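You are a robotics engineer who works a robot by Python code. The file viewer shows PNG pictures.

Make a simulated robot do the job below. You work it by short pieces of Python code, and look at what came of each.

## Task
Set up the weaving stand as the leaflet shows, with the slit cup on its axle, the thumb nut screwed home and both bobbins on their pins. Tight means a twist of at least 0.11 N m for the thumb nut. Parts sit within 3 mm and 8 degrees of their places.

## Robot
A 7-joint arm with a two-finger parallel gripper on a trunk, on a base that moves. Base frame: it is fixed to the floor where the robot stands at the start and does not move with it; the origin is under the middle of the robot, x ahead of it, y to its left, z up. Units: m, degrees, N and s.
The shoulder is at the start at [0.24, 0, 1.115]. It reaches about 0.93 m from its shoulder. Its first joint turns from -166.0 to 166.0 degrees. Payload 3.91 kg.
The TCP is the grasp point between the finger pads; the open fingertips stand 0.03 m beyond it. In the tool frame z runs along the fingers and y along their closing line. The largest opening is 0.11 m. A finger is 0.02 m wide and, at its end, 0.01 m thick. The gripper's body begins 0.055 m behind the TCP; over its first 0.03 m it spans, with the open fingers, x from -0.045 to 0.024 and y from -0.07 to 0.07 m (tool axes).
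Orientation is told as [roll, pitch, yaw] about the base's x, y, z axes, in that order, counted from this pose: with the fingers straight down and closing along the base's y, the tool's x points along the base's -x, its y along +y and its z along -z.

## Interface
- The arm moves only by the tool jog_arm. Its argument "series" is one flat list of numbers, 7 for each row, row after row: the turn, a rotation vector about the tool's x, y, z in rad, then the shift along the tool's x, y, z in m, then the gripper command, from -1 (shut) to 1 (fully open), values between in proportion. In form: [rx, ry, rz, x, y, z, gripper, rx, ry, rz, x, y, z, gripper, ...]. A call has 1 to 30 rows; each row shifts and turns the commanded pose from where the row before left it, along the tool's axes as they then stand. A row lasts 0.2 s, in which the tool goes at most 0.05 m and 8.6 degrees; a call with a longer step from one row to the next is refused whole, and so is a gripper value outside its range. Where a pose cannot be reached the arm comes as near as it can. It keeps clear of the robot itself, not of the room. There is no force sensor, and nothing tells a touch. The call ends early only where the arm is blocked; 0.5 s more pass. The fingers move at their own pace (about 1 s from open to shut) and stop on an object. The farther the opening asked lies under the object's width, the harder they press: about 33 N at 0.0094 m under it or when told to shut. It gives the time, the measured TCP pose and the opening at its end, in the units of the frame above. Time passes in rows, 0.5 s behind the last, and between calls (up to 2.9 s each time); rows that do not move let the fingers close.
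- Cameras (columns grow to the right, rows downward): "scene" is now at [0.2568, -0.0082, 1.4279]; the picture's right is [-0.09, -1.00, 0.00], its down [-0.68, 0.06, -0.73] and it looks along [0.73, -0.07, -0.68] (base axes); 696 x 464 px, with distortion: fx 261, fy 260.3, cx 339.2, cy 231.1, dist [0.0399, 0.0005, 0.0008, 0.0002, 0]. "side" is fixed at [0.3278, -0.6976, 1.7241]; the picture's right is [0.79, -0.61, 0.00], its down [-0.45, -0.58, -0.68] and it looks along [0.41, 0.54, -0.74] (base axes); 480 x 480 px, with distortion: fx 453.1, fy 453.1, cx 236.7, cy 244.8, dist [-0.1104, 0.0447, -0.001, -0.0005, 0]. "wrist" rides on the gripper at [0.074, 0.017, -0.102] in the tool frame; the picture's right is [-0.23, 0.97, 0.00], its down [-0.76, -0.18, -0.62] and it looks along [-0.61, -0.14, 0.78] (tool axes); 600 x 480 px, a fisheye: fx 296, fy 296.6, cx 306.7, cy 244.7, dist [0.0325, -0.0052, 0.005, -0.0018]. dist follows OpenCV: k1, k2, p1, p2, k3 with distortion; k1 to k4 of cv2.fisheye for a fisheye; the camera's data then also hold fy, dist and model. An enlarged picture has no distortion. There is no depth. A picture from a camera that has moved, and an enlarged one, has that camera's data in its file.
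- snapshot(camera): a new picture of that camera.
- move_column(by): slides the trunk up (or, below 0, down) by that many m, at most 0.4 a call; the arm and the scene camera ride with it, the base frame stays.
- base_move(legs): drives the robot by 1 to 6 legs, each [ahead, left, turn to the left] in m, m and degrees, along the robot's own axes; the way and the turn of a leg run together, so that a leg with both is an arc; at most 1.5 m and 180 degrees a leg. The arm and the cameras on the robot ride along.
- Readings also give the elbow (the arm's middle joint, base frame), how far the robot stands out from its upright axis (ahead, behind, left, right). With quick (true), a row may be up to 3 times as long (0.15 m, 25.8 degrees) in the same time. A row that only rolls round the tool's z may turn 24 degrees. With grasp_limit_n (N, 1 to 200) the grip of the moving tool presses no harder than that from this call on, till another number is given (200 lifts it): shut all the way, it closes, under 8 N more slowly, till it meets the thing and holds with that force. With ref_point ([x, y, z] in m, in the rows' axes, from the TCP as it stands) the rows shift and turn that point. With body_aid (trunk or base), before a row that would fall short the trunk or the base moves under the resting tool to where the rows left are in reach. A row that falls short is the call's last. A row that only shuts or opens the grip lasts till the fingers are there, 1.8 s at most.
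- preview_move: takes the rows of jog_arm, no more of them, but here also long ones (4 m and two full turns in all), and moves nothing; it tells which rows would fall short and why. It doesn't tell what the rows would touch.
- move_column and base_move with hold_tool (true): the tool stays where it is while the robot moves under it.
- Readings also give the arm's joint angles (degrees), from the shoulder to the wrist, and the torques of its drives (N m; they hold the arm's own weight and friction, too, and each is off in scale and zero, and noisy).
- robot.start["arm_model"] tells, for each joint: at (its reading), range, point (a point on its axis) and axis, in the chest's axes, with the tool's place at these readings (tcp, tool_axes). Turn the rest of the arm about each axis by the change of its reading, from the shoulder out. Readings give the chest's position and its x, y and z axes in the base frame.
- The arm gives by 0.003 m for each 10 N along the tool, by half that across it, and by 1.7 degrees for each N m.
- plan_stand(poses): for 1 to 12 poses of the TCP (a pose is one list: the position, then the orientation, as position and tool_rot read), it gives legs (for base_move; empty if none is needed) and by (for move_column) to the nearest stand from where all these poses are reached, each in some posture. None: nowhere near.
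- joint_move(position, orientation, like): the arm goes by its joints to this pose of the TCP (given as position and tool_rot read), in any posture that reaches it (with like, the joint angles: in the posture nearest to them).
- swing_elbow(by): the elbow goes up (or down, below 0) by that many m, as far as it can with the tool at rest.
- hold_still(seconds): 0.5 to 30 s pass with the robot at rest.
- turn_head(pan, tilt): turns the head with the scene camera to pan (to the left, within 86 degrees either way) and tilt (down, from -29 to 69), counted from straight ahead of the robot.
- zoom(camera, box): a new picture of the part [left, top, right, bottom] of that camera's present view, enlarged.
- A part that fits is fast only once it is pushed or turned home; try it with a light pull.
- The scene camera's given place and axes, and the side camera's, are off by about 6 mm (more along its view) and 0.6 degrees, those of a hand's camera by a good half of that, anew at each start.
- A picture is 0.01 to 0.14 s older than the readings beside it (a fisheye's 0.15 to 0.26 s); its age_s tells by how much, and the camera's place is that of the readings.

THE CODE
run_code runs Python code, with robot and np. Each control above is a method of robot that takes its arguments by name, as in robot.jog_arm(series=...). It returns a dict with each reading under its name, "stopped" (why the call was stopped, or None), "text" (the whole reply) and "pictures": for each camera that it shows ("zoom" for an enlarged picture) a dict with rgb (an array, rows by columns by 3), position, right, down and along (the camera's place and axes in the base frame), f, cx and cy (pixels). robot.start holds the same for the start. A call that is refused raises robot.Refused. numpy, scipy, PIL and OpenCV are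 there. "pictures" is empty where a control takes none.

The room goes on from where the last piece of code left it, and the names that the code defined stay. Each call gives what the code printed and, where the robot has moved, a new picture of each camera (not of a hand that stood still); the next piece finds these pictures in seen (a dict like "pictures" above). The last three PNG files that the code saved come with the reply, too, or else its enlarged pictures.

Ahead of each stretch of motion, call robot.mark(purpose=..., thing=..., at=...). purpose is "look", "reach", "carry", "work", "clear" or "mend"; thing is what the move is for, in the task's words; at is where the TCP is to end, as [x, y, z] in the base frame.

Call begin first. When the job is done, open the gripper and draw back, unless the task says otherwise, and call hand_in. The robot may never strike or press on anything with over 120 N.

Request:
begin()

```text
The code runs in /workdir/runs/start0.
clock: 0.0
position: [0.4658, 0.2067, 1.123]
tool_rot: [0.0, -0.1, 0.0]
finger_gap: 0.11
joint angles: [-105.7, 96.2, 54.1, 129.2, 60.8, 112.5, 148.5]
joint torques: [-0.8, 17.3, -4.83, -2.68, -0.07, -0.02, 0.0]
elbow: [0.172, 0.3488, 1.1755]
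trunk travel left (down, up): [-0.63, 0.053]
robot x, y, heading: [-0.0024, 0.0036, 0.1]
stands out: [0.515, 0.34, 0.423, 0.34]
chest position: [0.1403, -0.0007, 1.1145]
chest axes: [[1.0, 0.0, 0.0], [0.0, 1.0, 0.0], [0.0, 0.0, 1.0]]
head pan, tilt: [-5.4, 42.9]
at 0 s; pictures: scene, wrist, side
```

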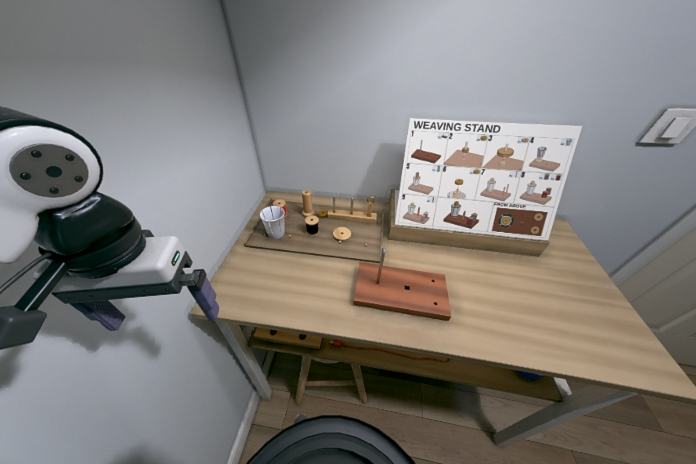

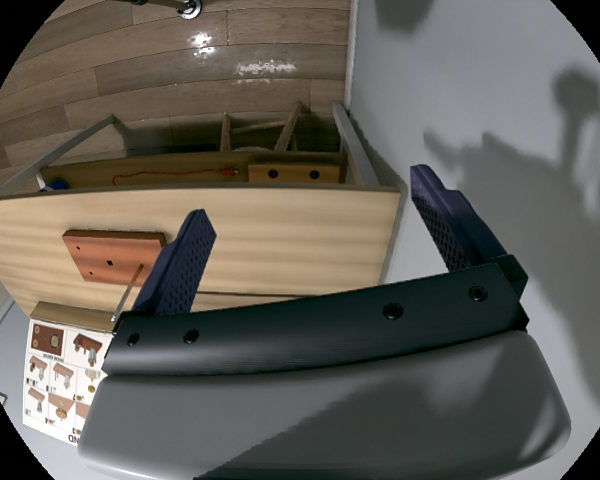

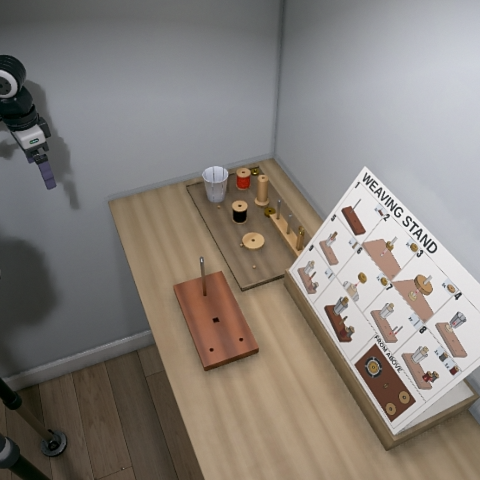

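```python
from PIL import Image
print(robot.start.keys())
print(robot.start['arm_model'])
def zs(cam, box, name):
    r = robot.zoom(camera=cam, box=box)
    p = r['pictures']['zoom']
    Image.fromarray(p['rgb']).save(name)
    return p
p=zs('scene',[390,110,590,245],'leaf.png'); print({k:v for k,v in p.items() if k!='rgb'}, p['rgb'].shape)
p=zs('scene',[240,180,400,280],'tray.png')
p=zs('side',[180,150,320,290],'tray_side.png')
```

```text
dict_keys(['stopped', 'text', 'clock', 'position', 'tool_rot', 'finger_gap', 'joint angles', 'joint torques', 'elbow', 'trunk travel left (down, up)', 'robot x, y, heading', 'stands out', 'chest position', 'chest axes', 'head pan, tilt', 'pictures', 'arm_model'])
{'at': [-105.66, 96.15, 54.12, 129.2, 60.78, 112.54, 148.48], 'range': [[-164.0, 164.0], [-66.0, 124.0], [-147.0, 147.0], [2.0, 147.0], [-164.0, 164.0], [-115.0, 115.0], [-172.0, 172.0]], 'point': [[0.1, 0.0, 0.1], [0.1, 0.0, 0.0], [0.071, 0.1034, 0.0116], [0.0315, 0.3502, 0.0591], [0.1326, 0.3243, 0.1193], [0.3254, 0.2063, 0.2132], [0.3254, 0.2063, 0.1432]], 'axis': [[0.0, 0.0, -1.0], [0.9629, 0.27, 0.0], [-0.2684, 0.9573, 0.1072], [0.5408, 0.2418, -0.8056], [0.7874, -0.4824, 0.3838], [0.5222, 0.8528, 0.0005], [0.0006, 0.0002, -1.0]], 'slides': [False, False, False, False, False, False, False], 'tcp': [0.3255, 0.2063, 0.0082], 'tool_axes': [[-1.0, -0.0007, -0.0006], [-0.0007, 1.0, 0.0002], [0.0006, 0.0002, -1.0]]}
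{'position': array([ 0.2568, -0.0082,  1.4279]), 'right': array([-0.0938, -0.9956,  0.    ]), 'down': array([-0.6778,  0.0638, -0.7325]), 'along': array([ 0.7293, -0.0687, -0.6808]), 'f': 893.5, 'cx': -152.9, 'cy': 412.0, 'age_s': 0.025} (460, 696, 3)
at 0 s; pictures: leaf.png, tray.png, tray_side.png
```

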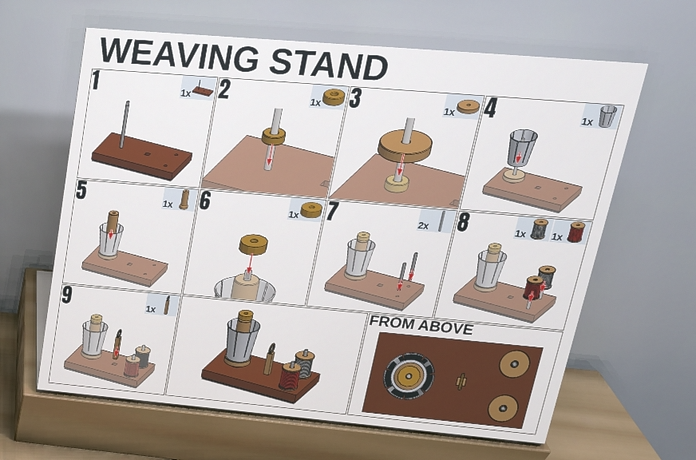

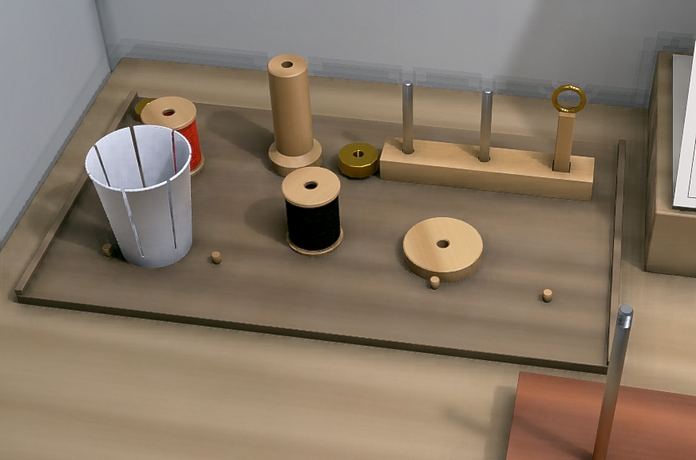

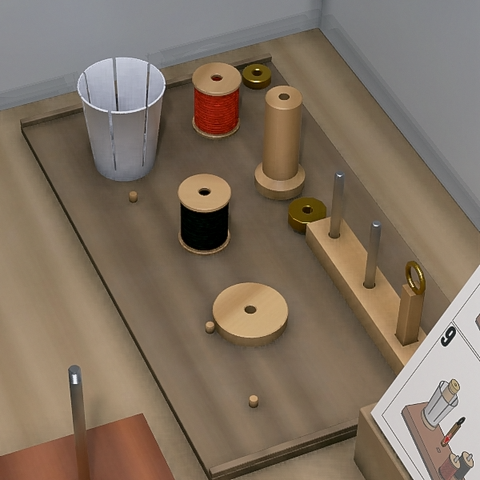

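```python
p=zs('scene',[405,125,495,185],'l1.png')
p=zs('scene',[480,130,580,200],'l2.png')
p=zs('scene',[395,160,495,228],'l3.png')
```

```text
at 0 s; pictures: l1.png, l2.png, l3.png
```

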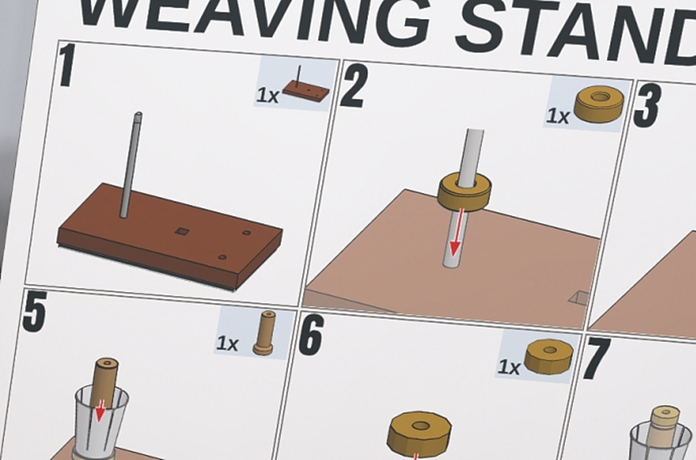

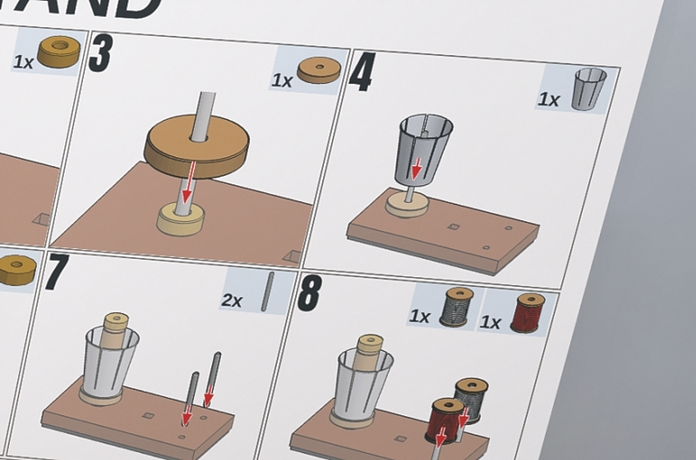

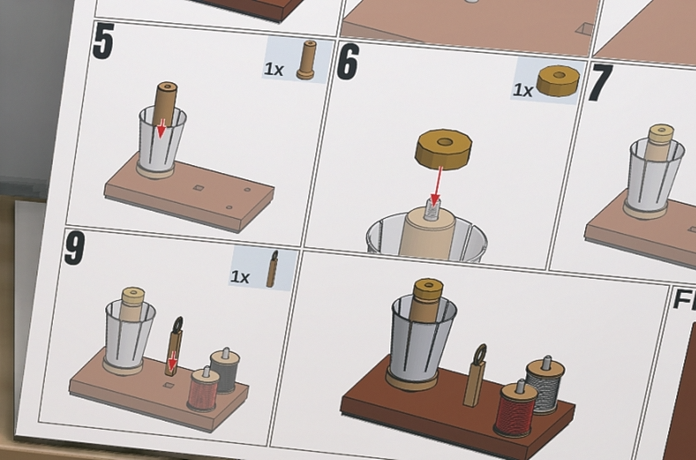

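```python
p=zs('scene',[470,165,570,240],'l4.png')
p=zs('side',[345,330,425,425],'l5.png')
p=zs('side',[300,250,400,350],'l6.png')
```

```text
at 0 s; pictures: l4.png, l5.png, l6.png
```

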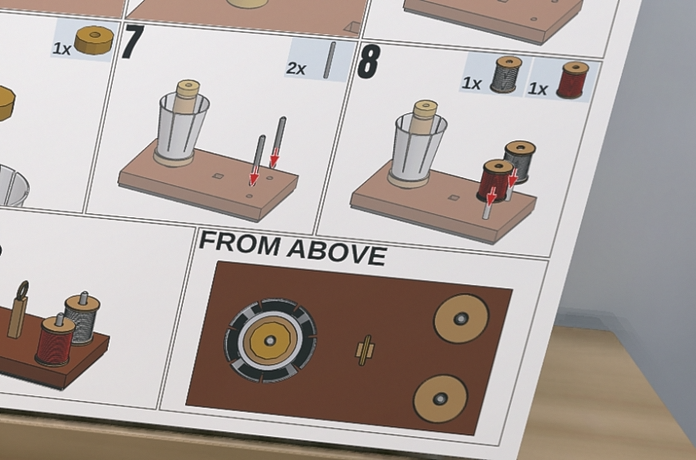

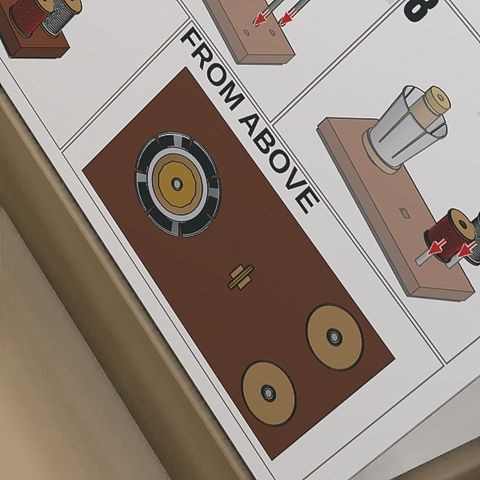

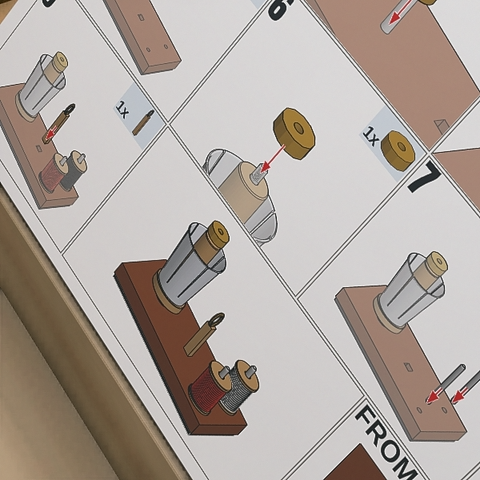

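```python
Z={}
Z['s1']=zs('side',[200,155,280,235],'a.png')
Z['s2']=zs('side',[235,185,315,265],'b.png')
Z['s3']=zs('side',[165,250,285,375],'c.png')
for k in Z: print(k,{a:b for a,b in Z[k].items() if a!='rgb'})
```

```text
s1 {'position': array([ 0.3278, -0.6976,  1.7241]), 'right': array([ 0.7939, -0.608 ,  0.    ]), 'down': array([-0.4477, -0.5846, -0.6767]), 'along': array([ 0.4114,  0.5372, -0.7363]), 'f': 2704.0, 'cx': 220.0, 'cy': 538.4, 'age_s': 0.044}
s2 {'position': array([ 0.3278, -0.6976,  1.7241]), 'right': array([ 0.7939, -0.608 ,  0.    ]), 'down': array([-0.4477, -0.5846, -0.6767]), 'along': array([ 0.4114,  0.5372, -0.7363]), 'f': 2704.0, 'cx': 10.2, 'cy': 358.5, 'age_s': 0.044}
s3 {'position': array([ 0.3278, -0.6976,  1.7241]), 'right': array([ 0.7939, -0.608 ,  0.    ]), 'down': array([-0.4477, -0.5846, -0.6767]), 'along': array([ 0.4114,  0.5372, -0.7363]), 'f': 1718.0, 'cx': 284.8, 'cy': -19.9, 'age_s': 0.044}
at 0 s; pictures: a.png, b.png, c.png
```

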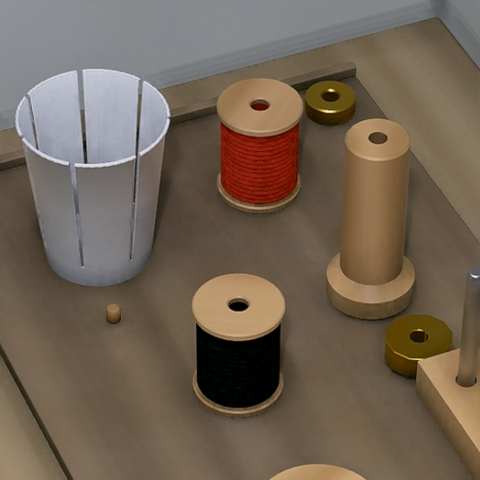

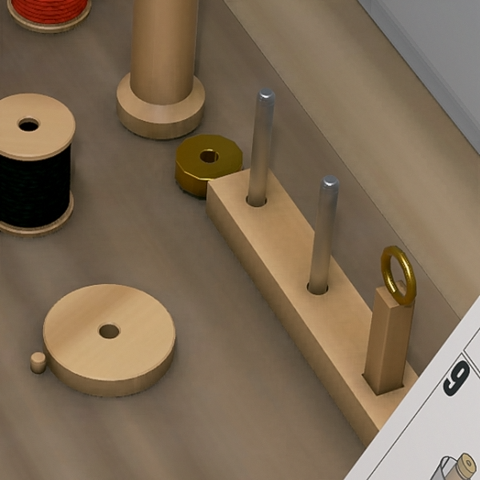

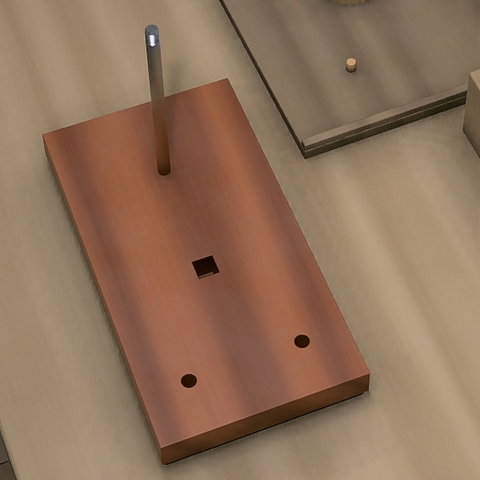

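```python
Z['h1']=zs('scene',[244,175,360,252],'a2.png')
Z['h2']=zs('scene',[290,180,406,257],'b2.png')
Z['h3']=zs('scene',[340,240,464,323],'c2.png')
for k in Z: print(k,{a:b for a,b in Z[k].items() if a!='rgb'})
```

```text
s1 {'position': array([ 0.3278, -0.6976,  1.7241]), 'right': array([ 0.7939, -0.608 ,  0.    ]), 'down': array([-0.4477, -0.5846, -0.6767]), 'along': array([ 0.4114,  0.5372, -0.7363]), 'f': 2704.0, 'cx': 220.0, 'cy': 538.4, 'age_s': 0.044}
s2 {'position': array([ 0.3278, -0.6976,  1.7241]), 'right': array([ 0.7939, -0.608 ,  0.    ]), 'down': array([-0.4477, -0.5846, -0.6767]), 'along': array([ 0.4114,  0.5372, -0.7363]), 'f': 2704.0, 'cx': 10.2, 'cy': 358.5, 'age_s': 0.044}
s3 {'position': array([ 0.3278, -0.6976,  1.7241]), 'right': array([ 0.7939, -0.608 ,  0.    ]), 'down': array([-0.4477, -0.5846, -0.6767]), 'along': array([ 0.4114,  0.5372, -0.7363]), 'f': 1718.0, 'cx': 284.8, 'cy': -19.9, 'age_s': 0.044}
h1 {'position': array([ 0.2568, -0.0082,  1.4279]), 'right': array([-0.0938, -0.9956,  0.    ]), 'down': array([-0.6778,  0.0638, -0.7325]), 'along': array([ 0.7293, -0.0687, -0.6808]), 'f': 1555.2, 'cx': 568.1, 'cy': 334.6, 'age_s': 0.025}
h2 {'position': array([ 0.2568, -0.0082,  1.4279]), 'right': array([-0.0938, -0.9956,  0.    ]), 'down': array([-0.6778,  0.0638, -0.7325]), 'along': array([ 0.7293, -0.0687, -0.6808]), 'f': 1555.2, 'cx': 295.8, 'cy': 305.0, 'age_s': 0.025}
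h3 {'position': array([ 0.2568, -0.0082,  1.4279]), 'right': array([-0.0938, -0.9956,  0.    ]), 'down': array([-0.6778,  0.0638, -0.7325]), 'along': array([ 0.7293, -0.0687, -0.6808]), 'f': 1448.3, 'cx': 2.8, 'cy': -48.9, 'age_s': 0.025}
at 0 s; pictures: a2.png, b2.png, c2.png
```

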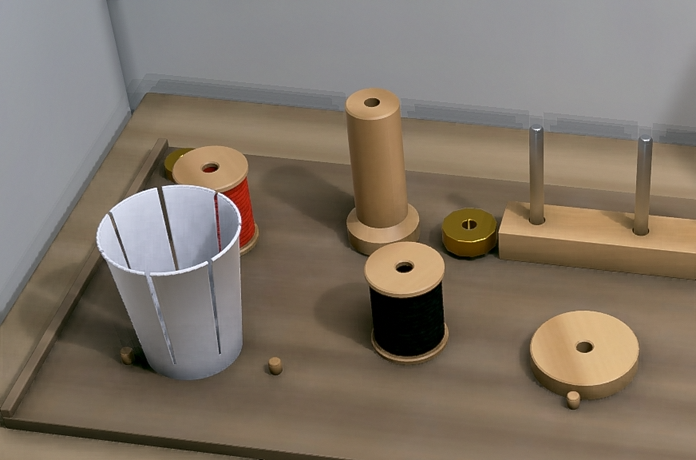

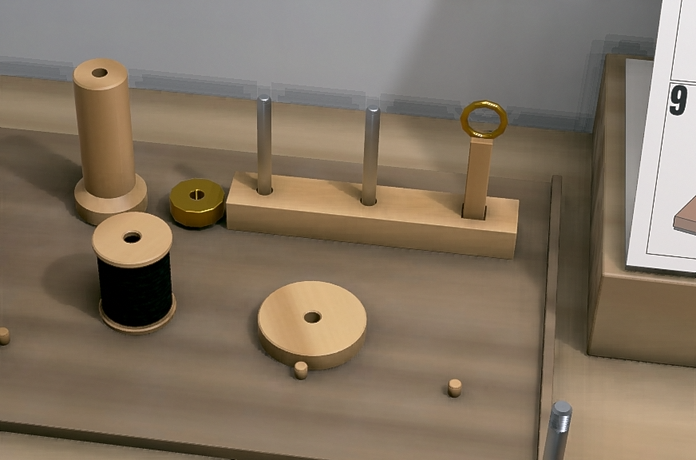

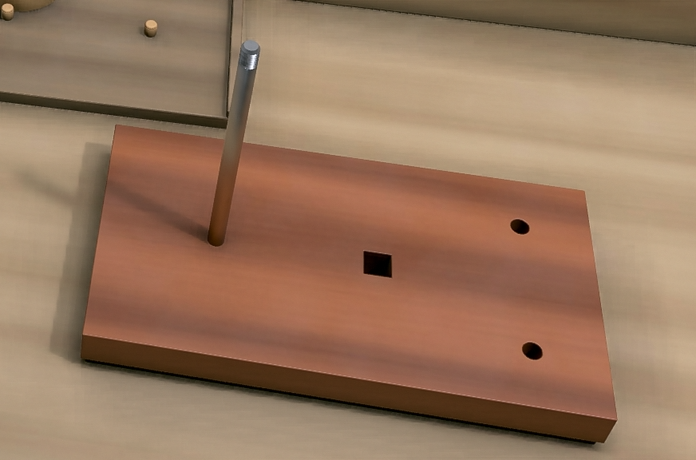

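```python
def ray(p,u,v):
    d=np.array(p['along'])+np.array(p['right'])*(u-p['cx'])/p['f']+np.array(p['down'])*(v-p['cy'])/p['f']
    return np.array(p['position'],float), d/np.linalg.norm(d)
def tri(rays):
    A=np.zeros((3,3));b=np.zeros(3)
    for o,d in rays:
        M=np.eye(3)-np.outer(d,d);A+=M;b+=M@o
    x=np.linalg.solve(A,b)
    return x,[np.linalg.norm(np.cross(x-o,d)) for o,d in rays]
obs={
'red_top':[('s1',259.5,104.5),('h1',210.5,167)],
'black_top':[('s1',238.5,304.5),('h1',404,267)],
'sleeve_top':[('s1',378,137.5),('h1',372,102)],
'nut_top':[('s1',419,336),('h1',469,224.5)],
'disc_top':[('s2',108.5,331),('h1',584,347)],
'pin1_top':[('s2',266,93),('h2',264,98.5)],
'pin2_top':[('s2',330.5,180),('h2',373,109)],
'pin1_bot':[('s2',256.5,200),('h2',265,190)],
'pin2_bot':[('s2',318,288),('h2',369,201)],
'guide_ring':[('s2',398.5,275),('h2',484,119.5)],
'cup_top':[('s1',93,117),('h1',168,230)],
'stud1':[('s1',113,308),('h1',275,361)],
'stud2':[('s2',38,357),('h2',301,366)],
'stud3':[('s3',351,62),('h3',151,24)],
'axle_top':[('s3',152,30),('h3',250.5,47)],
'axle_bot':[('s3',164,171),('h3',216,241)],
'sq':[('s3',205.5,266.5),('h3',377.5,264.5)],
'hole_far':[('s3',302,341),('h3',520,226.5)],
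'hole_near':[('s3',189,380.5),('h3',532.5,350.5)],
'c_fl':[('s3',228,79),('h3',115.5,125)],
'c_nl':[('s3',43,134),('h3',83,335)],
'c_nr':[('s3',162,447),('h3',617,419)],
'c_fr':[('s3',370,373),('h3',585,190.5)],
}
P={}
for k,v in obs.items():
    x,e=tri([ray(Z[n],u,w) for n,u,w in v]);P[k]=x
    print(k,np.round(x,4),np.round(e,4))
```

```text
red_top [0.9837 0.1265 0.8948] [0.0019 0.0019]
black_top [0.8875 0.0189 0.8937] [0.0014 0.0014]
sleeve_top [0.9778 0.0318 0.9374] [0.0014 0.0014]
nut_top [ 0.9664 -0.0176  0.8563] [0.0015 0.0015]
disc_top [ 0.8605 -0.0742  0.8529] [0.0013 0.0013]
pin1_top [ 0.9604 -0.0573  0.9268] [0.001 0.001]
pin2_top [ 0.9457 -0.1159  0.9265] [0.0008 0.0008]
pin1_bot [ 0.9609 -0.0572  0.8614] [0.0015 0.0015]
pin2_bot [ 0.946  -0.1161  0.8609] [0.0014 0.0014]
guide_ring [ 0.9305 -0.1747  0.9261] [0.0011 0.0011]
cup_top [0.8922 0.1371 0.9241] [0.0014 0.0014]
stud1 [0.868  0.0911 0.8498] [0.0015 0.0015]
stud2 [ 0.828  -0.0652  0.8494] [0.0011 0.0011]
stud3 [ 0.8081 -0.1434  0.8491] [0.0013 0.0013]
axle_top [ 0.6546 -0.1483  0.9928] [0.0007 0.0007]
axle_bot [ 0.6549 -0.1477  0.8584] [0.0008 0.0008]
sq [ 0.6346 -0.2203  0.8585] [0.0009 0.0009]
hole_far [ 0.6495 -0.2946  0.8581] [0.001 0.001]
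hole_near [ 0.5833 -0.2761  0.8585] [0.0011 0.0011]
c_fl [ 0.7308 -0.1113  0.8573] [0.0012 0.0012]
c_nl [ 0.6102 -0.0779  0.8588] [0.0006 0.0006]
c_nr [ 0.548  -0.3003  0.8582] [0.0009 0.0009]
c_fr [ 0.6676 -0.3341  0.8578] [0.0011 0.0011]
at 0 s; pictures: none, as the robot has not moved
```

```python
import cv2
def onz(r,z):
    o,d=r; return o+d*(z-o[2])/d[2]
print('spacer top', onz(ray(Z['s1'],330.5,95),0.852))
print('tray far-left corner', tri([ray(Z['s1'],352,64),ray(Z['h1'],163,140)]))
print('table far-left corner', tri([ray(Z['s1'],438,17),ray(Z['h1'],146,93)]))
print({k:{a:b for a,b in v.items() if a!='rgb'} for k,v in robot.start['pictures'].items()})
Z['g1']=zs('side',[0,50,140,200],'a.png')
Z['g2']=zs('scene',[0,150,260,360],'b.png')
Z['g3']=zs('scene',[170,290,450,464],'c.png')
```

```text
spacer top [1.04917221 0.15062553 0.852     ]
tray far-left corner (array([1.08050736, 0.17070894, 0.84721349]), [np.float64(0.0017563831670333798), np.float64(0.001756383167033078)])
table far-left corner (array([1.15980378, 0.19224657, 0.82991675]), [np.float64(0.0024305063192032383), np.float64(0.0024305063192030436)])
{'scene': {'position': array([ 0.2568, -0.0082,  1.4279]), 'right': array([-0.0938, -0.9956,  0.    ]), 'down': array([-0.6778,  0.0638, -0.7325]), 'along': array([ 0.7293, -0.0687, -0.6808]), 'f': 261.0, 'cx': 339.2, 'cy': 231.1, 'fy': 260.3, 'dist': array([0.0399, 0.0005, 0.0008, 0.0002, 0.    ]), 'model': 'radial', 'age_s': 0.025}, 'wrist': {'position': array([0.3911, 0.2239, 1.2253]), 'right': array([0.2273, 0.9738, 0.0014]), 'down': array([ 0.7609, -0.1784,  0.6239]), 'along': array([ 0.6078, -0.1407, -0.7815]), 'f': 296.0, 'cx': 306.7, 'cy': 244.7, 'fy': 296.6, 'dist': array([ 0.0325, -0.0052,  0.005 , -0.0018]), 'model': 'fisheye', 'age_s': 0.25},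 'side': {'position': array([ 0.3278, -0.6976,  1.7241]), 'right': array([ 0.7939, -0.608 ,  0.    ]), 'down': array([-0.4477, -0.5846, -0.6767]), 'along': array([ 0.4114,  0.5372, -0.7363]), 'f': 453.1, 'cx': 236.7, 'cy': 244.8, 'fy': 453.1, 'dist': array([-0.1104,  0.0447, -0.001 , -0.0005,  0.    ]), 'model': 'radial', 'age_s': 0.044}}
at 0 s; pictures: a.png, b.png, c.png
```

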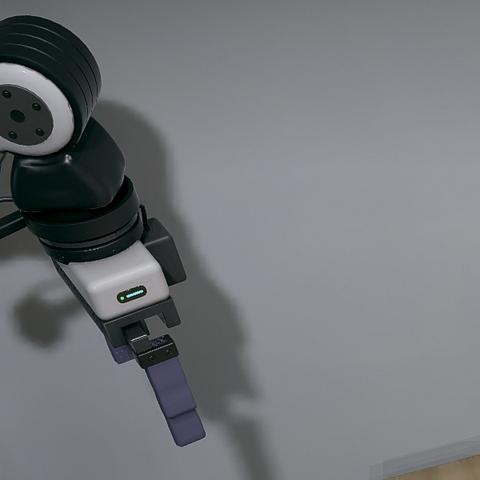

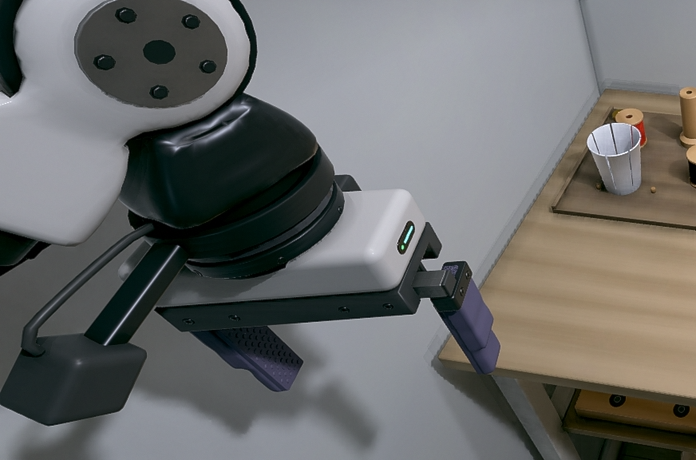

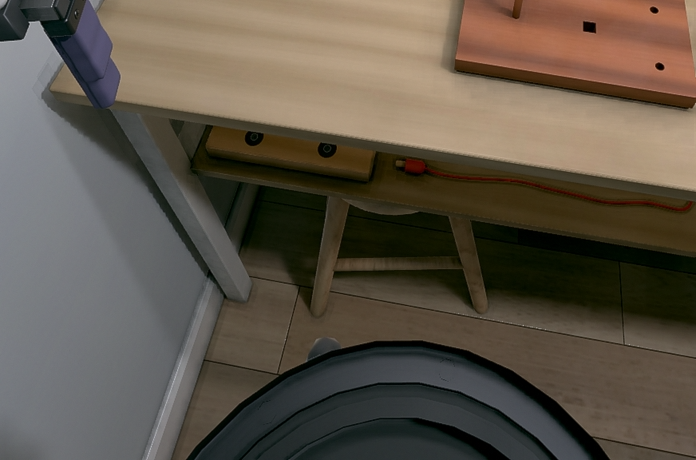

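```python
def rawray(p,u,v):
    K=np.array([[p['f'],0,p['cx']],[0,p.get('fy',p['f']),p['cy']],[0,0,1]])
    if p.get('model')=='fisheye':
        q=cv2.fisheye.undistortPoints(np.array([[[u,v]]],float),K,np.array(p['dist']))[0,0]
    elif 'dist' in p:
        q=cv2.undistortPoints(np.array([[[u,v]]],float),K,np.array(p['dist']))[0,0]
    else: q=[(u-p['cx'])/p['f'],(v-p['cy'])/p['f']]
    d=np.array(p['along'])+np.array(p['right'])*q[0]+np.array(p['down'])*q[1]
    return np.array(p['position'],float), d/np.linalg.norm(d)
S0=robot.start['pictures']
a=onz(ray(Z['g3'],50,90),0.838); b=onz(ray(Z['g3'],690,191),0.838)
ang=np.arctan2((b-a)[0],-(b-a)[1]); print('table edge',a,b,np.degrees(ang))
ta=np.array([np.cos(ang),np.sin(ang),0]); tl=np.array([-np.sin(ang),np.cos(ang),0])
def T(x): return np.round([x@ta,x@tl,x[2]],3)
print('front-left',T(a))
for n,(u,v) in dict(wall1=(160,460),wall2=(222,295),leg=(240,300),st1=(318,316),st2=(481,311),foot=(325,350)).items():
    print(n,T(onz(ray(Z['g3'],u,v),0.0)))
print('right leg',T(onz(rawray(S0['scene'],497,446),0)))
print('wall back', T(np.array([1.16,0.19,0.83])))
for k in P: print(k,T(P[k]))
print('spacer',T(np.array([1.049,0.1506,0.852])))
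print('elbow',T(np.array(robot.start['elbow'])))
for n,a_,b_ in [('leaf TL',(410,118),(364,166)),('stand NL top',(390,226),(286,271)),('stand NR top',(548,243),(393,437))]:
    x,e=tri([rawray(S0['scene'],*a_),rawray(S0['side'],*b_)]);print(n,x,T(x),e)
poses=[[1.049,0.15,0.875,0,0,-14],[0.655,-0.148,1.06,0,0,-14],[0.583,-0.276,0.92,0,0,-14],[0.65,-0.295,0.92,0,0,-14],[0.978,0.032,1.0,0,0,-14]]
r=robot.plan_stand(poses=poses);print(r['text'])
```

```text
table edge [0.62705021 0.32233513 0.838     ] [ 0.47360191 -0.26732997  0.838     ] -14.586535856314214
front-left [0.526 0.47  0.838]
wall1 [0.329 0.501 0.   ]
wall2 [0.573 0.49  0.   ]
leg [0.57  0.453 0.   ]
st1 [0.568 0.3   0.   ]
st2 [ 0.625 -0.     0.   ]
foot [0.519 0.273 0.   ]
right leg [ 0.571 -0.557  0.   ]
wall back [1.075 0.476 0.83 ]
red_top [0.92  0.37  0.895]
black_top [0.854 0.242 0.894]
sleeve_top [0.938 0.277 0.937]
nut_top [0.94  0.226 0.856]
disc_top [0.851 0.145 0.853]
pin1_top [0.944 0.186 0.927]
pin2_top [0.944 0.126 0.926]
pin1_bot [0.944 0.187 0.861]
pin2_bot [0.945 0.126 0.861]
guide_ring [0.945 0.065 0.926]
cup_top [0.829 0.357 0.924]
stud1 [0.817 0.307 0.85 ]
stud2 [0.818 0.145 0.849]
stud3 [0.818 0.065 0.849]
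axle_top [0.671 0.021 0.993]
axle_bot [0.671 0.022 0.858]
sq [ 0.67  -0.053  0.859]
hole_far [ 0.703 -0.122  0.858]
hole_near [ 0.634 -0.12   0.859]
c_fl [0.735 0.076 0.857]
c_nl [0.61  0.078 0.859]
c_nr [ 0.606 -0.153  0.858]
c_fr [ 0.73  -0.155  0.858]
spacer [0.977 0.41  0.852]
elbow [0.079 0.381 1.176]
leaf TL [ 0.9796091  -0.27224206  1.16238808] [ 1.017 -0.017  1.162] [np.float64(0.0002885079870912961), np.float64(0.000288507987091211)]
stand NL top [ 0.84160091 -0.22284096  0.88570957] [ 0.871 -0.004  0.886] [np.float64(0.0032658703285063664), np.float64(0.0032658703285064123)]
stand NR top [ 0.73060048 -0.64578753  0.88847428] [ 0.87  -0.441  0.888] [np.float64(0.00010844932304381065), np.float64(0.00010844932304372457)]
legs: [[0.225, 0.0, 0.0]]
by: 0.0
at 0 s; pictures: scene, wrist, side
```

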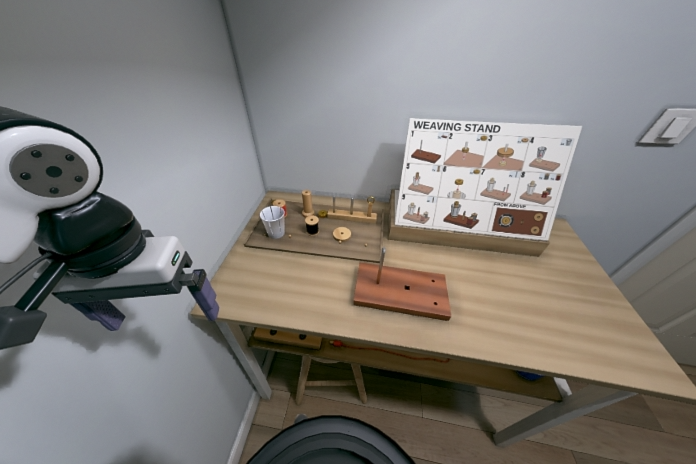

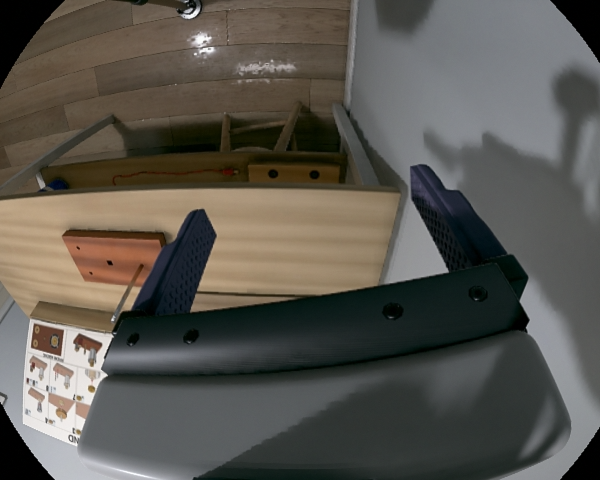

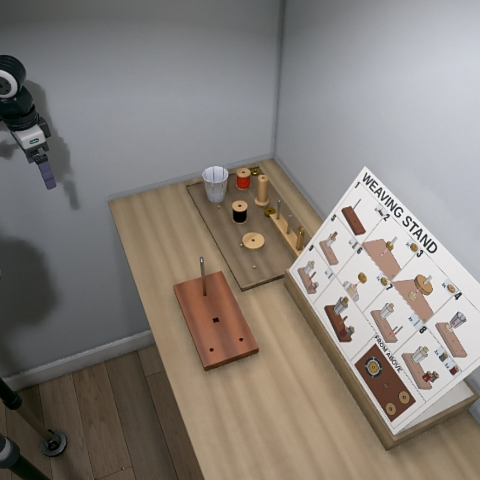

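```python
x,e=tri([rawray(S0['wrist'],190,8),rawray(S0['side'],55,443)]);print(x,T(x),e)
print(onz(rawray(S0['side'],55,443),0.02), onz(rawray(S0['wrist'],190,8),0.02))
Z['g4']=zs('side',[0,330,150,480],'a.png')
Z['g5']=zs('wrist',[80,0,380,220],'b.png')
Z['g6']=zs('scene',[260,380,380,464],'c.png')
```

```text
[ 0.1911407  -0.03774622  0.40367631] [0.194 0.012 0.404] [np.float64(0.01773075415733984), np.float64(0.01773075415733986)]
[0.12861579 0.15885873 0.02      ] [ 0.1241795  -0.16168815  0.02      ]
at 0 s; pictures: a.png, b.png, c.png
```

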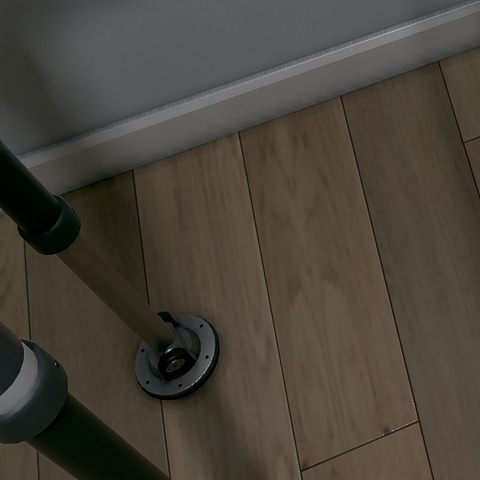

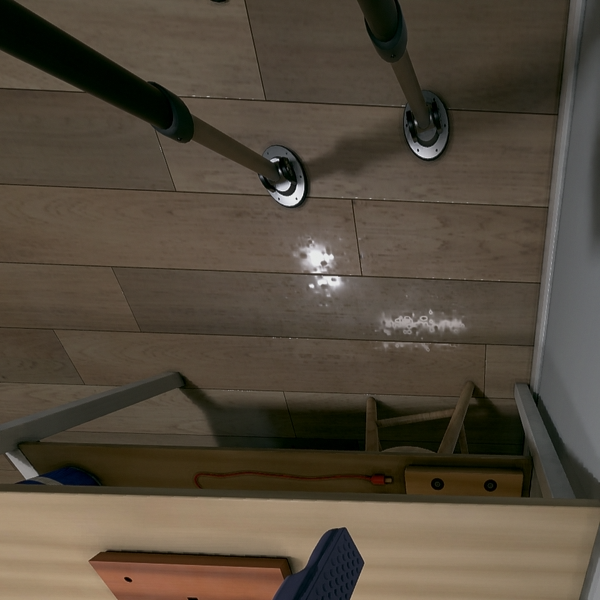

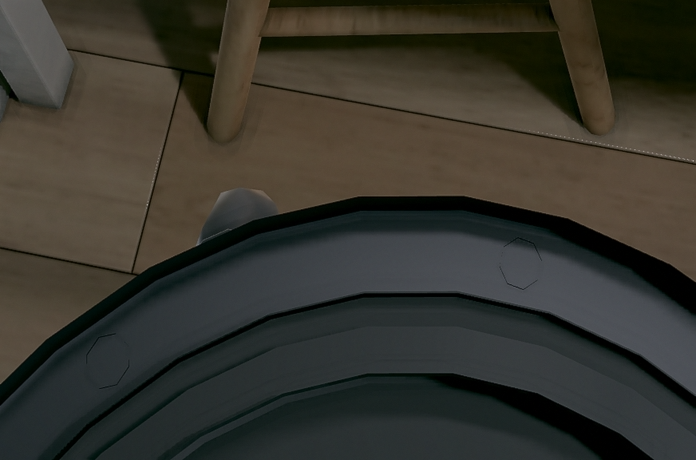

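```python
from scipy.spatial.transform import Rotation as Rot
from scipy.optimize import least_squares
AM=robot.start['arm_model']
R0=np.diag([-1.,1.,-1.])
def rpy2R(rpy): return Rot.from_euler('xyz',rpy,degrees=True).as_matrix()@R0
def R2rpy(R): return Rot.from_matrix(R@R0.T).as_euler('xyz',degrees=True)
def fk(q):
    Tm=np.eye(4);pts=[]
    for i in range(7):
        p=np.array(AM['point'][i]);ax=np.array(AM['axis'][i]);ax=ax/np.linalg.norm(ax)
        pts.append(Tm[:3,:3]@p+Tm[:3,3])
        Ri=Rot.from_rotvec(ax*np.radians(q[i]-AM['at'][i])).as_matrix()
        Ti=np.eye(4);Ti[:3,:3]=Ri;Ti[:3,3]=p-Ri@p
        Tm=Tm@Ti
    return Tm[:3,:3]@np.array(AM['tcp'])+Tm[:3,3], Tm[:3,:3]@np.array(AM['tool_axes']).T, np.array(pts)
def proj(p,X):
    X=np.atleast_2d(X)-np.array(p['position'])
    z=X@np.array(p['along'])
    return np.c_[p['cx']+p['f']*(X@np.array(p['right']))/z, p['cy']+p['f']*(X@np.array(p['down']))/z]
p0=np.array(robot.start['position']);Rs=rpy2R(robot.start['tool_rot'])
def box_edges(lo,hi):
    c=np.array([[x,y,z] for x in (lo[0],hi[0]) for y in (lo[1],hi[1]) for z in (lo[2],hi[2])])
    return [(c[i],c[j]) for i in range(8) for j in range(i) if bin(i^j).count('1')==1]
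def overlay(p,segs,name,scale=2,col=(0,255,0)):
    im=cv2.resize(p['rgb'],None,fx=scale,fy=scale,interpolation=cv2.INTER_CUBIC).copy()
    im=np.clip(255*(im/255.)**0.7,0,255).astype(np.uint8)
    for a,b in segs:
        u=(proj(p,np.array([a,b]))+0.5)*scale-0.5
        cv2.line(im,tuple(np.round(u[0]).astype(int)),tuple(np.round(u[1]).astype(int)),col,1,cv2.LINE_AA)
    Image.fromarray(im).save(name)
segs=box_edges([-0.01,-0.065,-0.03],[0.01,-0.055,0.03])+box_edges([-0.01,0.055,-0.03],[0.01,0.065,0.03])+box_edges([-0.024,-0.07,-0.085],[0.024,0.07,-0.055])
cp=np.array([0.074,0.017,-0.102]);cr=np.array([-0.23,0.97,0]);cd=np.array([-0.76,-0.18,-0.62]);ca=np.array([-0.61,-0.14,0.78])
segs+=[(cp+a[0]*cr+a[1]*cd+a[2]*ca,cp+b[0]*cr+b[1]*cd+b[2]*ca) for a,b in box_edges([-0.021,-0.021,-0.025],[0.021,0.021,0])]
segs=[(p0+Rs@a,p0+Rs@b) for a,b in segs]
overlay(Z['g1'],segs,'a.png');overlay(Z['g2'],segs,'b.png')
# wall corner line
n1=np.cross(rawray(S0['scene'],265,186)[1],rawray(S0['scene'],221,2)[1]);n2=np.cross(rawray(S0['side'],274,155)[1],rawray(S0['side'],286,2)[1])
for z in (0.85,1.2):
    A=np.array([n1,n2,[0,0,1]]);b=np.array([n1@S0['scene']['position'],n2@S0['side']['position'],z]);print(T(np.linalg.solve(A,b)))
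r=robot.preview_move(series=[0,0,0,-0.1,0,0,1]);print(r['text'], r.keys())
```

```text
[1.085 0.494 0.85 ]
[1.09  0.496 1.2  ]
every row is in reach dict_keys(['stopped', 'text', 'every row is in reach', 'pictures'])
at 0 s; pictures: scene, wrist, side, a.png, b.png
```

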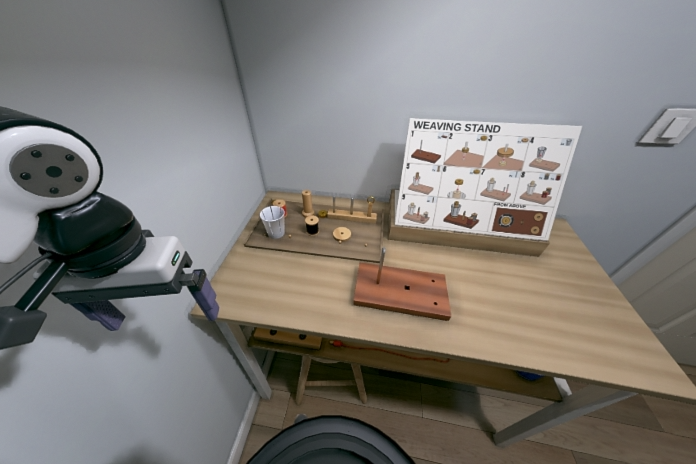

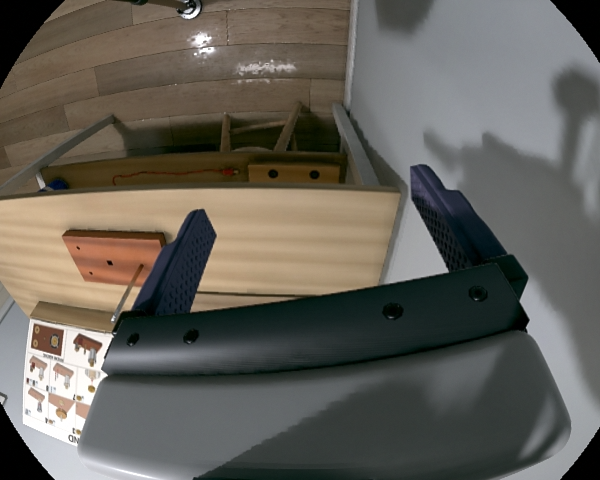

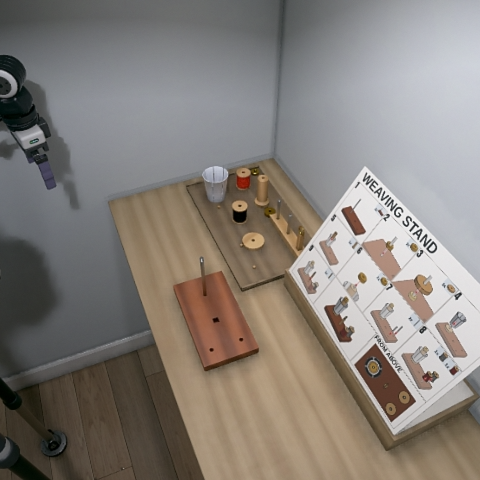

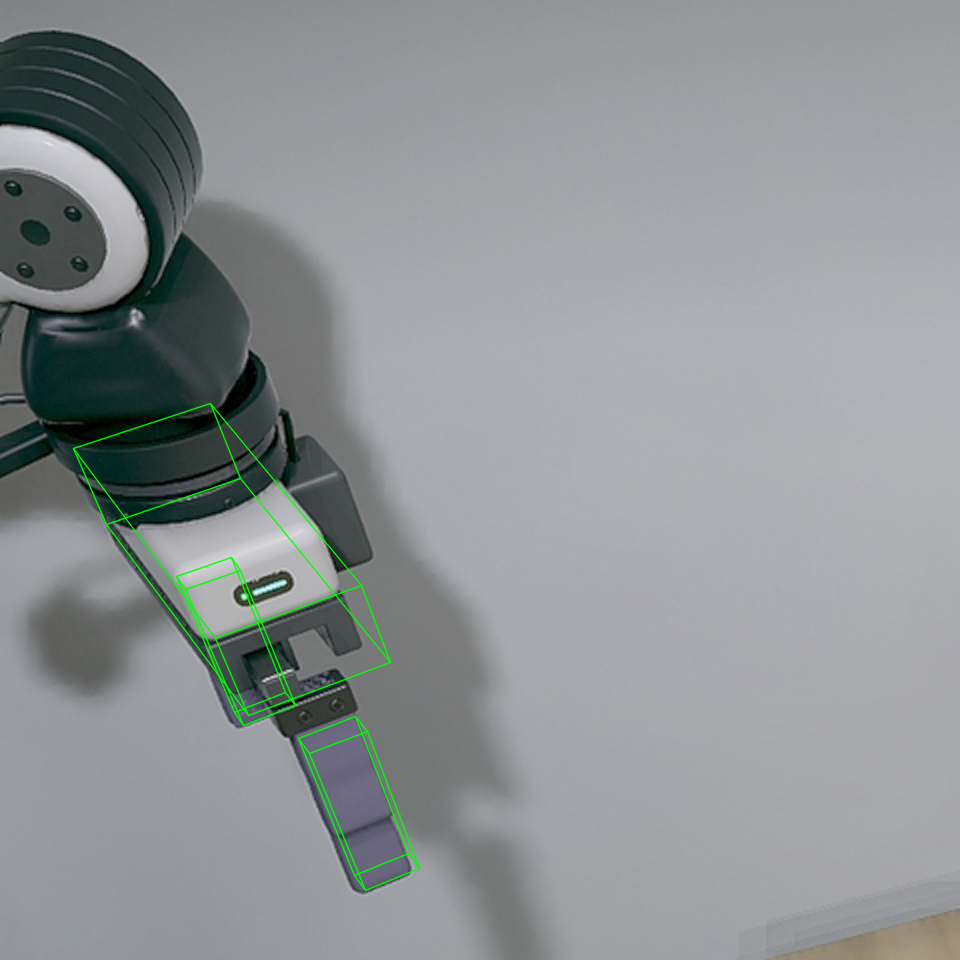

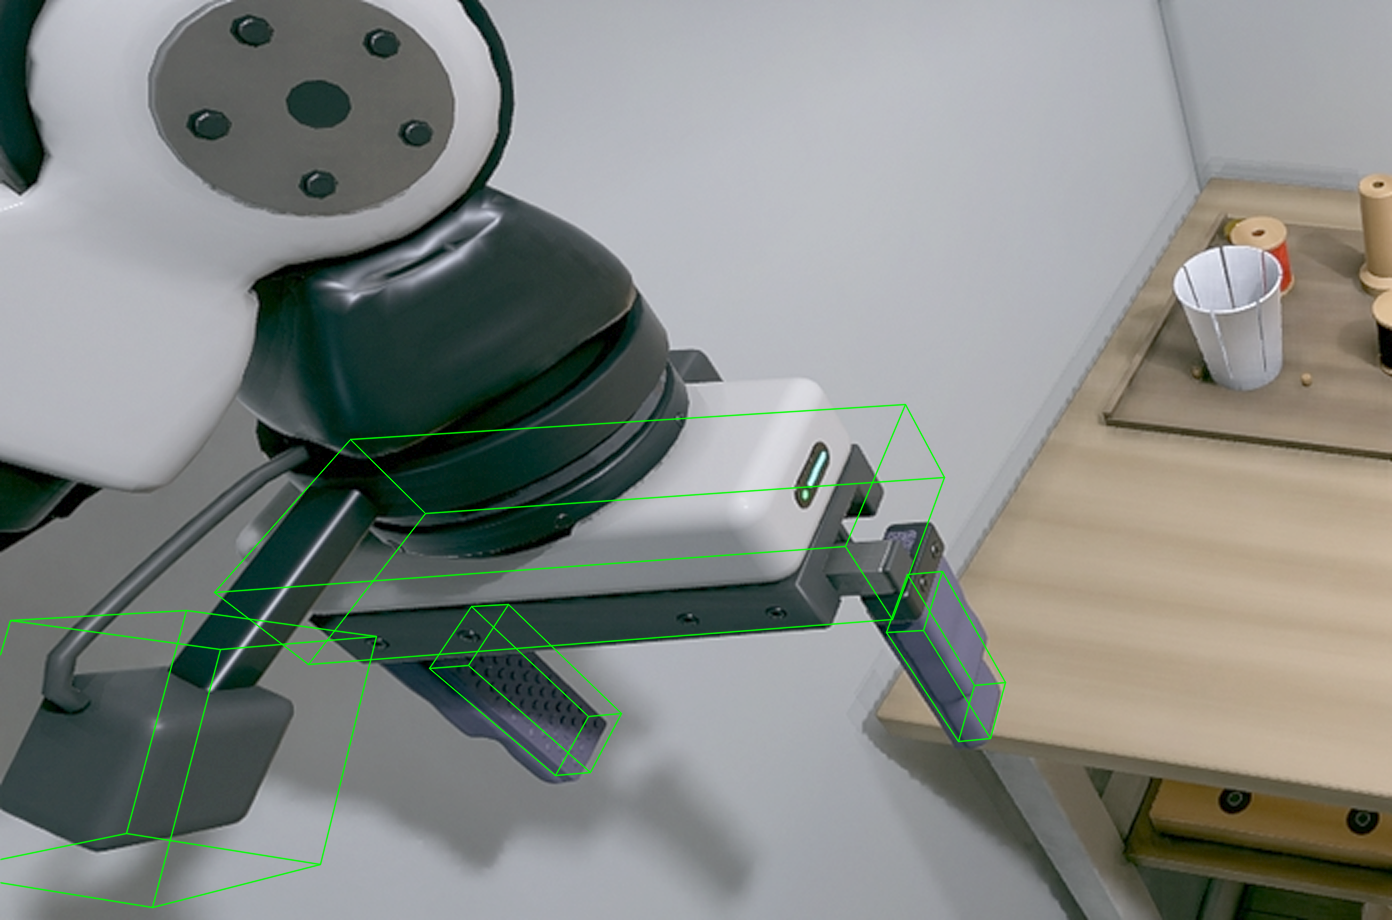

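```python
TH=np.radians(-14.6)
ta=np.array([np.cos(TH),np.sin(TH),0]); tl=np.array([-np.sin(TH),np.cos(TH),0]); tz=np.array([0,0,1.])
RT=np.c_[ta,tl,tz]
def W(a,l,z): return RT@np.array([a,l,z],float)
def T(x): return np.round(RT.T@np.array(x),4)
def Rtool(yaw,tilt=0):
    # yaw in table axes (0: camera toward the robot); tilt>0: hand leans away from its camera side
    return RT@Rot.from_euler('z',yaw,degrees=True).as_matrix()@R0@Rot.from_euler('y',tilt,degrees=True).as_matrix()
print(Rtool(0,25).round(2))
lim=np.array(AM['range'])
def ik(p,R,q0,chest,w=2e-4):
    def f(q):
        pp,RR,_=fk(q)
        return np.r_[pp+chest-p,0.2*Rot.from_matrix(RR@R.T).as_rotvec(),w*np.radians(q-q0)]
    s=least_squares(f,np.clip(q0,lim[:,0]+1e-3,lim[:,1]-1e-3),bounds=(lim[:,0],lim[:,1]))
    return s.x,np.linalg.norm(s.fun[:6])
def simpath(poses,q,chest,n=8,verbose=True):
    p,R,_=fk(q);p=p+chest
    for name,p1,R1 in poses:
        rv=Rot.from_matrix(R.T@R1).as_rotvec();mx=-9;me=0
        for t in np.linspace(0,1,n+1)[1:]:
            q,e=ik(p+(p1-p)*t,R@Rot.from_rotvec(rv*t).as_matrix(),q,chest)
            el=T(fk(q)[2][3]+chest);mx=max(mx,el[1]);me=max(me,e)
        if verbose: print(name,np.round(q),'err %.4f'%me,'elbow',el,'max l %.3f'%mx)
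        p,R=p1,R1
    return q
q0=np.array(robot.start['joint angles'])
seq=[('mid',W(0.75,0.28,1.08),Rtool(110,10)),('sp_above',W(0.96,0.40,0.98),Rtool(215,25)),('sp',W(0.967,0.403,0.872),Rtool(215,25)),('up',W(0.96,0.40,1.0),Rtool(215,25)),
('axle',W(0.671,0.033,1.03),Rtool(110,25)),('axle_low',W(0.671,0.033,0.895),Rtool(110,25)),('axle',W(0.671,0.033,1.03),Rtool(110,25)),
('disc',W(0.84,0.145,0.875),Rtool(180,25)),('axle',W(0.671,0.033,1.03),Rtool(110,25)),
('cup',W(0.829,0.357,0.93),Rtool(180,0)),('axle',W(0.671,0.021,1.09),Rtool(110,0)),
('sleeve',W(0.938,0.277,0.95),Rtool(180,0)),('axle',W(0.671,0.021,1.11),Rtool(110,0)),
('nut',W(0.94,0.226,0.873),Rtool(90,0)),('axle',W(0.671,0.021,1.03),Rtool(90,0)),
('pin',W(0.944,0.126,0.94),Rtool(90,0)),('hole',W(0.634,-0.12,0.94),Rtool(90,0)),
('red',W(0.92,0.37,0.90),Rtool(180,0)),('hole',W(0.634,-0.12,0.92),Rtool(180,0))]
for ch in ([0.27,-0.055,1.115],[0.27,-0.075,1.15]):
    print('shoulder',T(np.array(ch)+[0.1,0,0]));simpath(seq,q0,np.array(ch))
```

```text
[[-0.88  0.25 -0.41]
 [ 0.23  0.97  0.11]
 [ 0.42  0.   -0.91]]
shoulder [0.3719 0.04   1.115 ]
mid [-80. 114.  82. 107.  56.  85.  57.] err 0.0000 elbow [0.3807 0.3687 1.2658] max l 0.373
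sp_above [-52. 113. 112.  78.  80.  56. -45.] err 0.0000 elbow [0.536  0.3359 1.243 ] max l 0.369
sp [-49. 104. 119.  75.  88.  49. -50.] err 0.0000 elbow [0.5585 0.3414 1.187 ] max l 0.341
up [-52. 114. 111.  77.  79.  58. -44.] err 0.0000 elbow [0.5337 0.3336 1.251 ] max l 0.341
axle [-76. 106.  74. 143.  60.  63.  19.] err 0.0000 elbow [0.3999 0.3835 1.2249] max l 0.384
axle_low [-72. 101. 101. 145.  87.  51.  14.] err 0.0000 elbow [0.4296 0.392  1.1753] max l 0.392
axle [-76. 106.  74. 143.  60.  63.  18.] err 0.0000 elbow [0.401  0.3846 1.221 ] max l 0.391
disc [-60. 102. 106. 124. 111.  55. -58.] err 0.0000 elbow [0.4994 0.3717 1.1829] max l 0.383
axle [-75. 102.  73. 143.  63.  67.  16.] err 0.0000 elbow [0.4084 0.3904 1.1971] max l 0.390
cup [-64. 106. 103.  91.  74.  77.  -8.] err 0.0000 elbow [0.4747 0.3748 1.2056] max l 0.390
axle [-61. 120.  67. 133.  53.  85.   8.] err 0.0000 elbow [0.4788 0.3271 1.3073] max l 0.374
sleeve [-44. 106. 106.  75.  70.  80. -12.] err 0.0000 elbow [0.5825 0.3197 1.2061] max l 0.338
axle [-60. 119.  63. 131.  52.  89.   7.] err 0.0000 elbow [0.4827 0.3295 1.3015] max l 0.340
nut [-43.  94. 100.  79.  84.  81.  69.] err 0.0000 elbow [0.5959 0.3235 1.1321] max l 0.351
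axle [-57. 111.  74. 138.  64.  84.  22.] err 0.0000 elbow [0.5089 0.3437 1.256 ] max l 0.356
pin [-36. 100.  96.  85.  80.  85.  57.] err 0.0000 elbow [0.6242 0.293  1.1712] max l 0.343
hole [-25. 107.  90. 141.  79.  77. -10.] err 0.0000 elbow [0.659  0.2326 1.2213] max l 0.310
red [-49.  98. 103.  67.  78.  81.  -2.] err 0.0000 elbow [0.5626 0.3449 1.1541] max l 0.365
hole [ -24.  108.   94.  141.   82.   74. -100.] err 0.0000 elbow [0.6625 0.2275 1.221 ] max l 0.367
shoulder [0.377  0.0207 1.15  ]
mid [-81. 109.  84. 107.  61.  84.  58.] err 0.0000 elbow [0.3794 0.361  1.2724] max l 0.362
sp_above [-54. 106. 109.  76.  87.  57. -45.] err 0.0000 elbow [0.5351 0.3337 1.2384] max l 0.363
sp [-51.  97. 115.  72.  94.  50. -48.] err 0.0000 elbow [0.5559 0.3336 1.1792] max l 0.335
up [-54. 107. 107.  76.  86.  59. -44.] err 0.0000 elbow [0.5331 0.3321 1.2473] max l 0.335
axle [-79. 101.  80. 144.  66.  64.  21.] err 0.0000 elbow [0.39   0.3743 1.2249] max l 0.374
axle_low [-75.  94. 106. 144.  93.  54.  19.] err 0.0000 elbow [0.4108 0.3806 1.1633] max l 0.381
axle [-79. 100.  79. 144.  67.  64.  21.] err 0.0000 elbow [0.3906 0.375  1.2216] max l 0.380
disc [-64.  91. 105. 123. 117.  60. -53.] err 0.0000 elbow [0.4818 0.3669 1.1492] max l 0.374
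axle [-78.  97.  78. 144.  69.  68.  19.] err 0.0000 elbow [0.395  0.3787 1.1985] max l 0.379
cup [-65. 100. 102.  89.  80.  78.  -7.] err 0.0000 elbow [0.474  0.365  1.2035] max l 0.378
axle [-62. 113.  69. 137.  60.  86.   6.] err 0.0000 elbow [0.4849 0.331  1.3012] max l 0.366
sleeve [-46.  99. 102.  74.  78.  81. -12.] err 0.0000 elbow [0.5814 0.3146 1.2018] max l 0.342
axle [-61. 112.  66. 136.  58.  90.   6.] err 0.0000 elbow [0.4875 0.3321 1.297 ] max l 0.342
nut [-44.  89. 100.  78.  89.  80.  71.] err 0.0000 elbow [0.5934 0.3102 1.1381] max l 0.346
axle [-59. 105.  78. 141.  71.  86.  22.] err 0.0000 elbow [0.5075 0.3433 1.2483] max l 0.351
pin [-38.  95.  96.  85.  85.  85.  58.] err 0.0000 elbow [0.6212 0.2863 1.1752] max l 0.342
hole [-28.  98.  94. 143.  88.  82. -10.] err 0.0000 elbow [0.6633 0.237  1.1951] max l 0.307
red [-50.  91. 100.  64.  85.  82.   1.] err 0.0000 elbow [0.5636 0.3305 1.152 ] max l 0.359
hole [ -28.   95.   97.  143.   92.   82. -101.] err 0.0000 elbow [0.666  0.2364 1.1772] max l 0.359
at 0 s; pictures: none, as the robot has not moved
```

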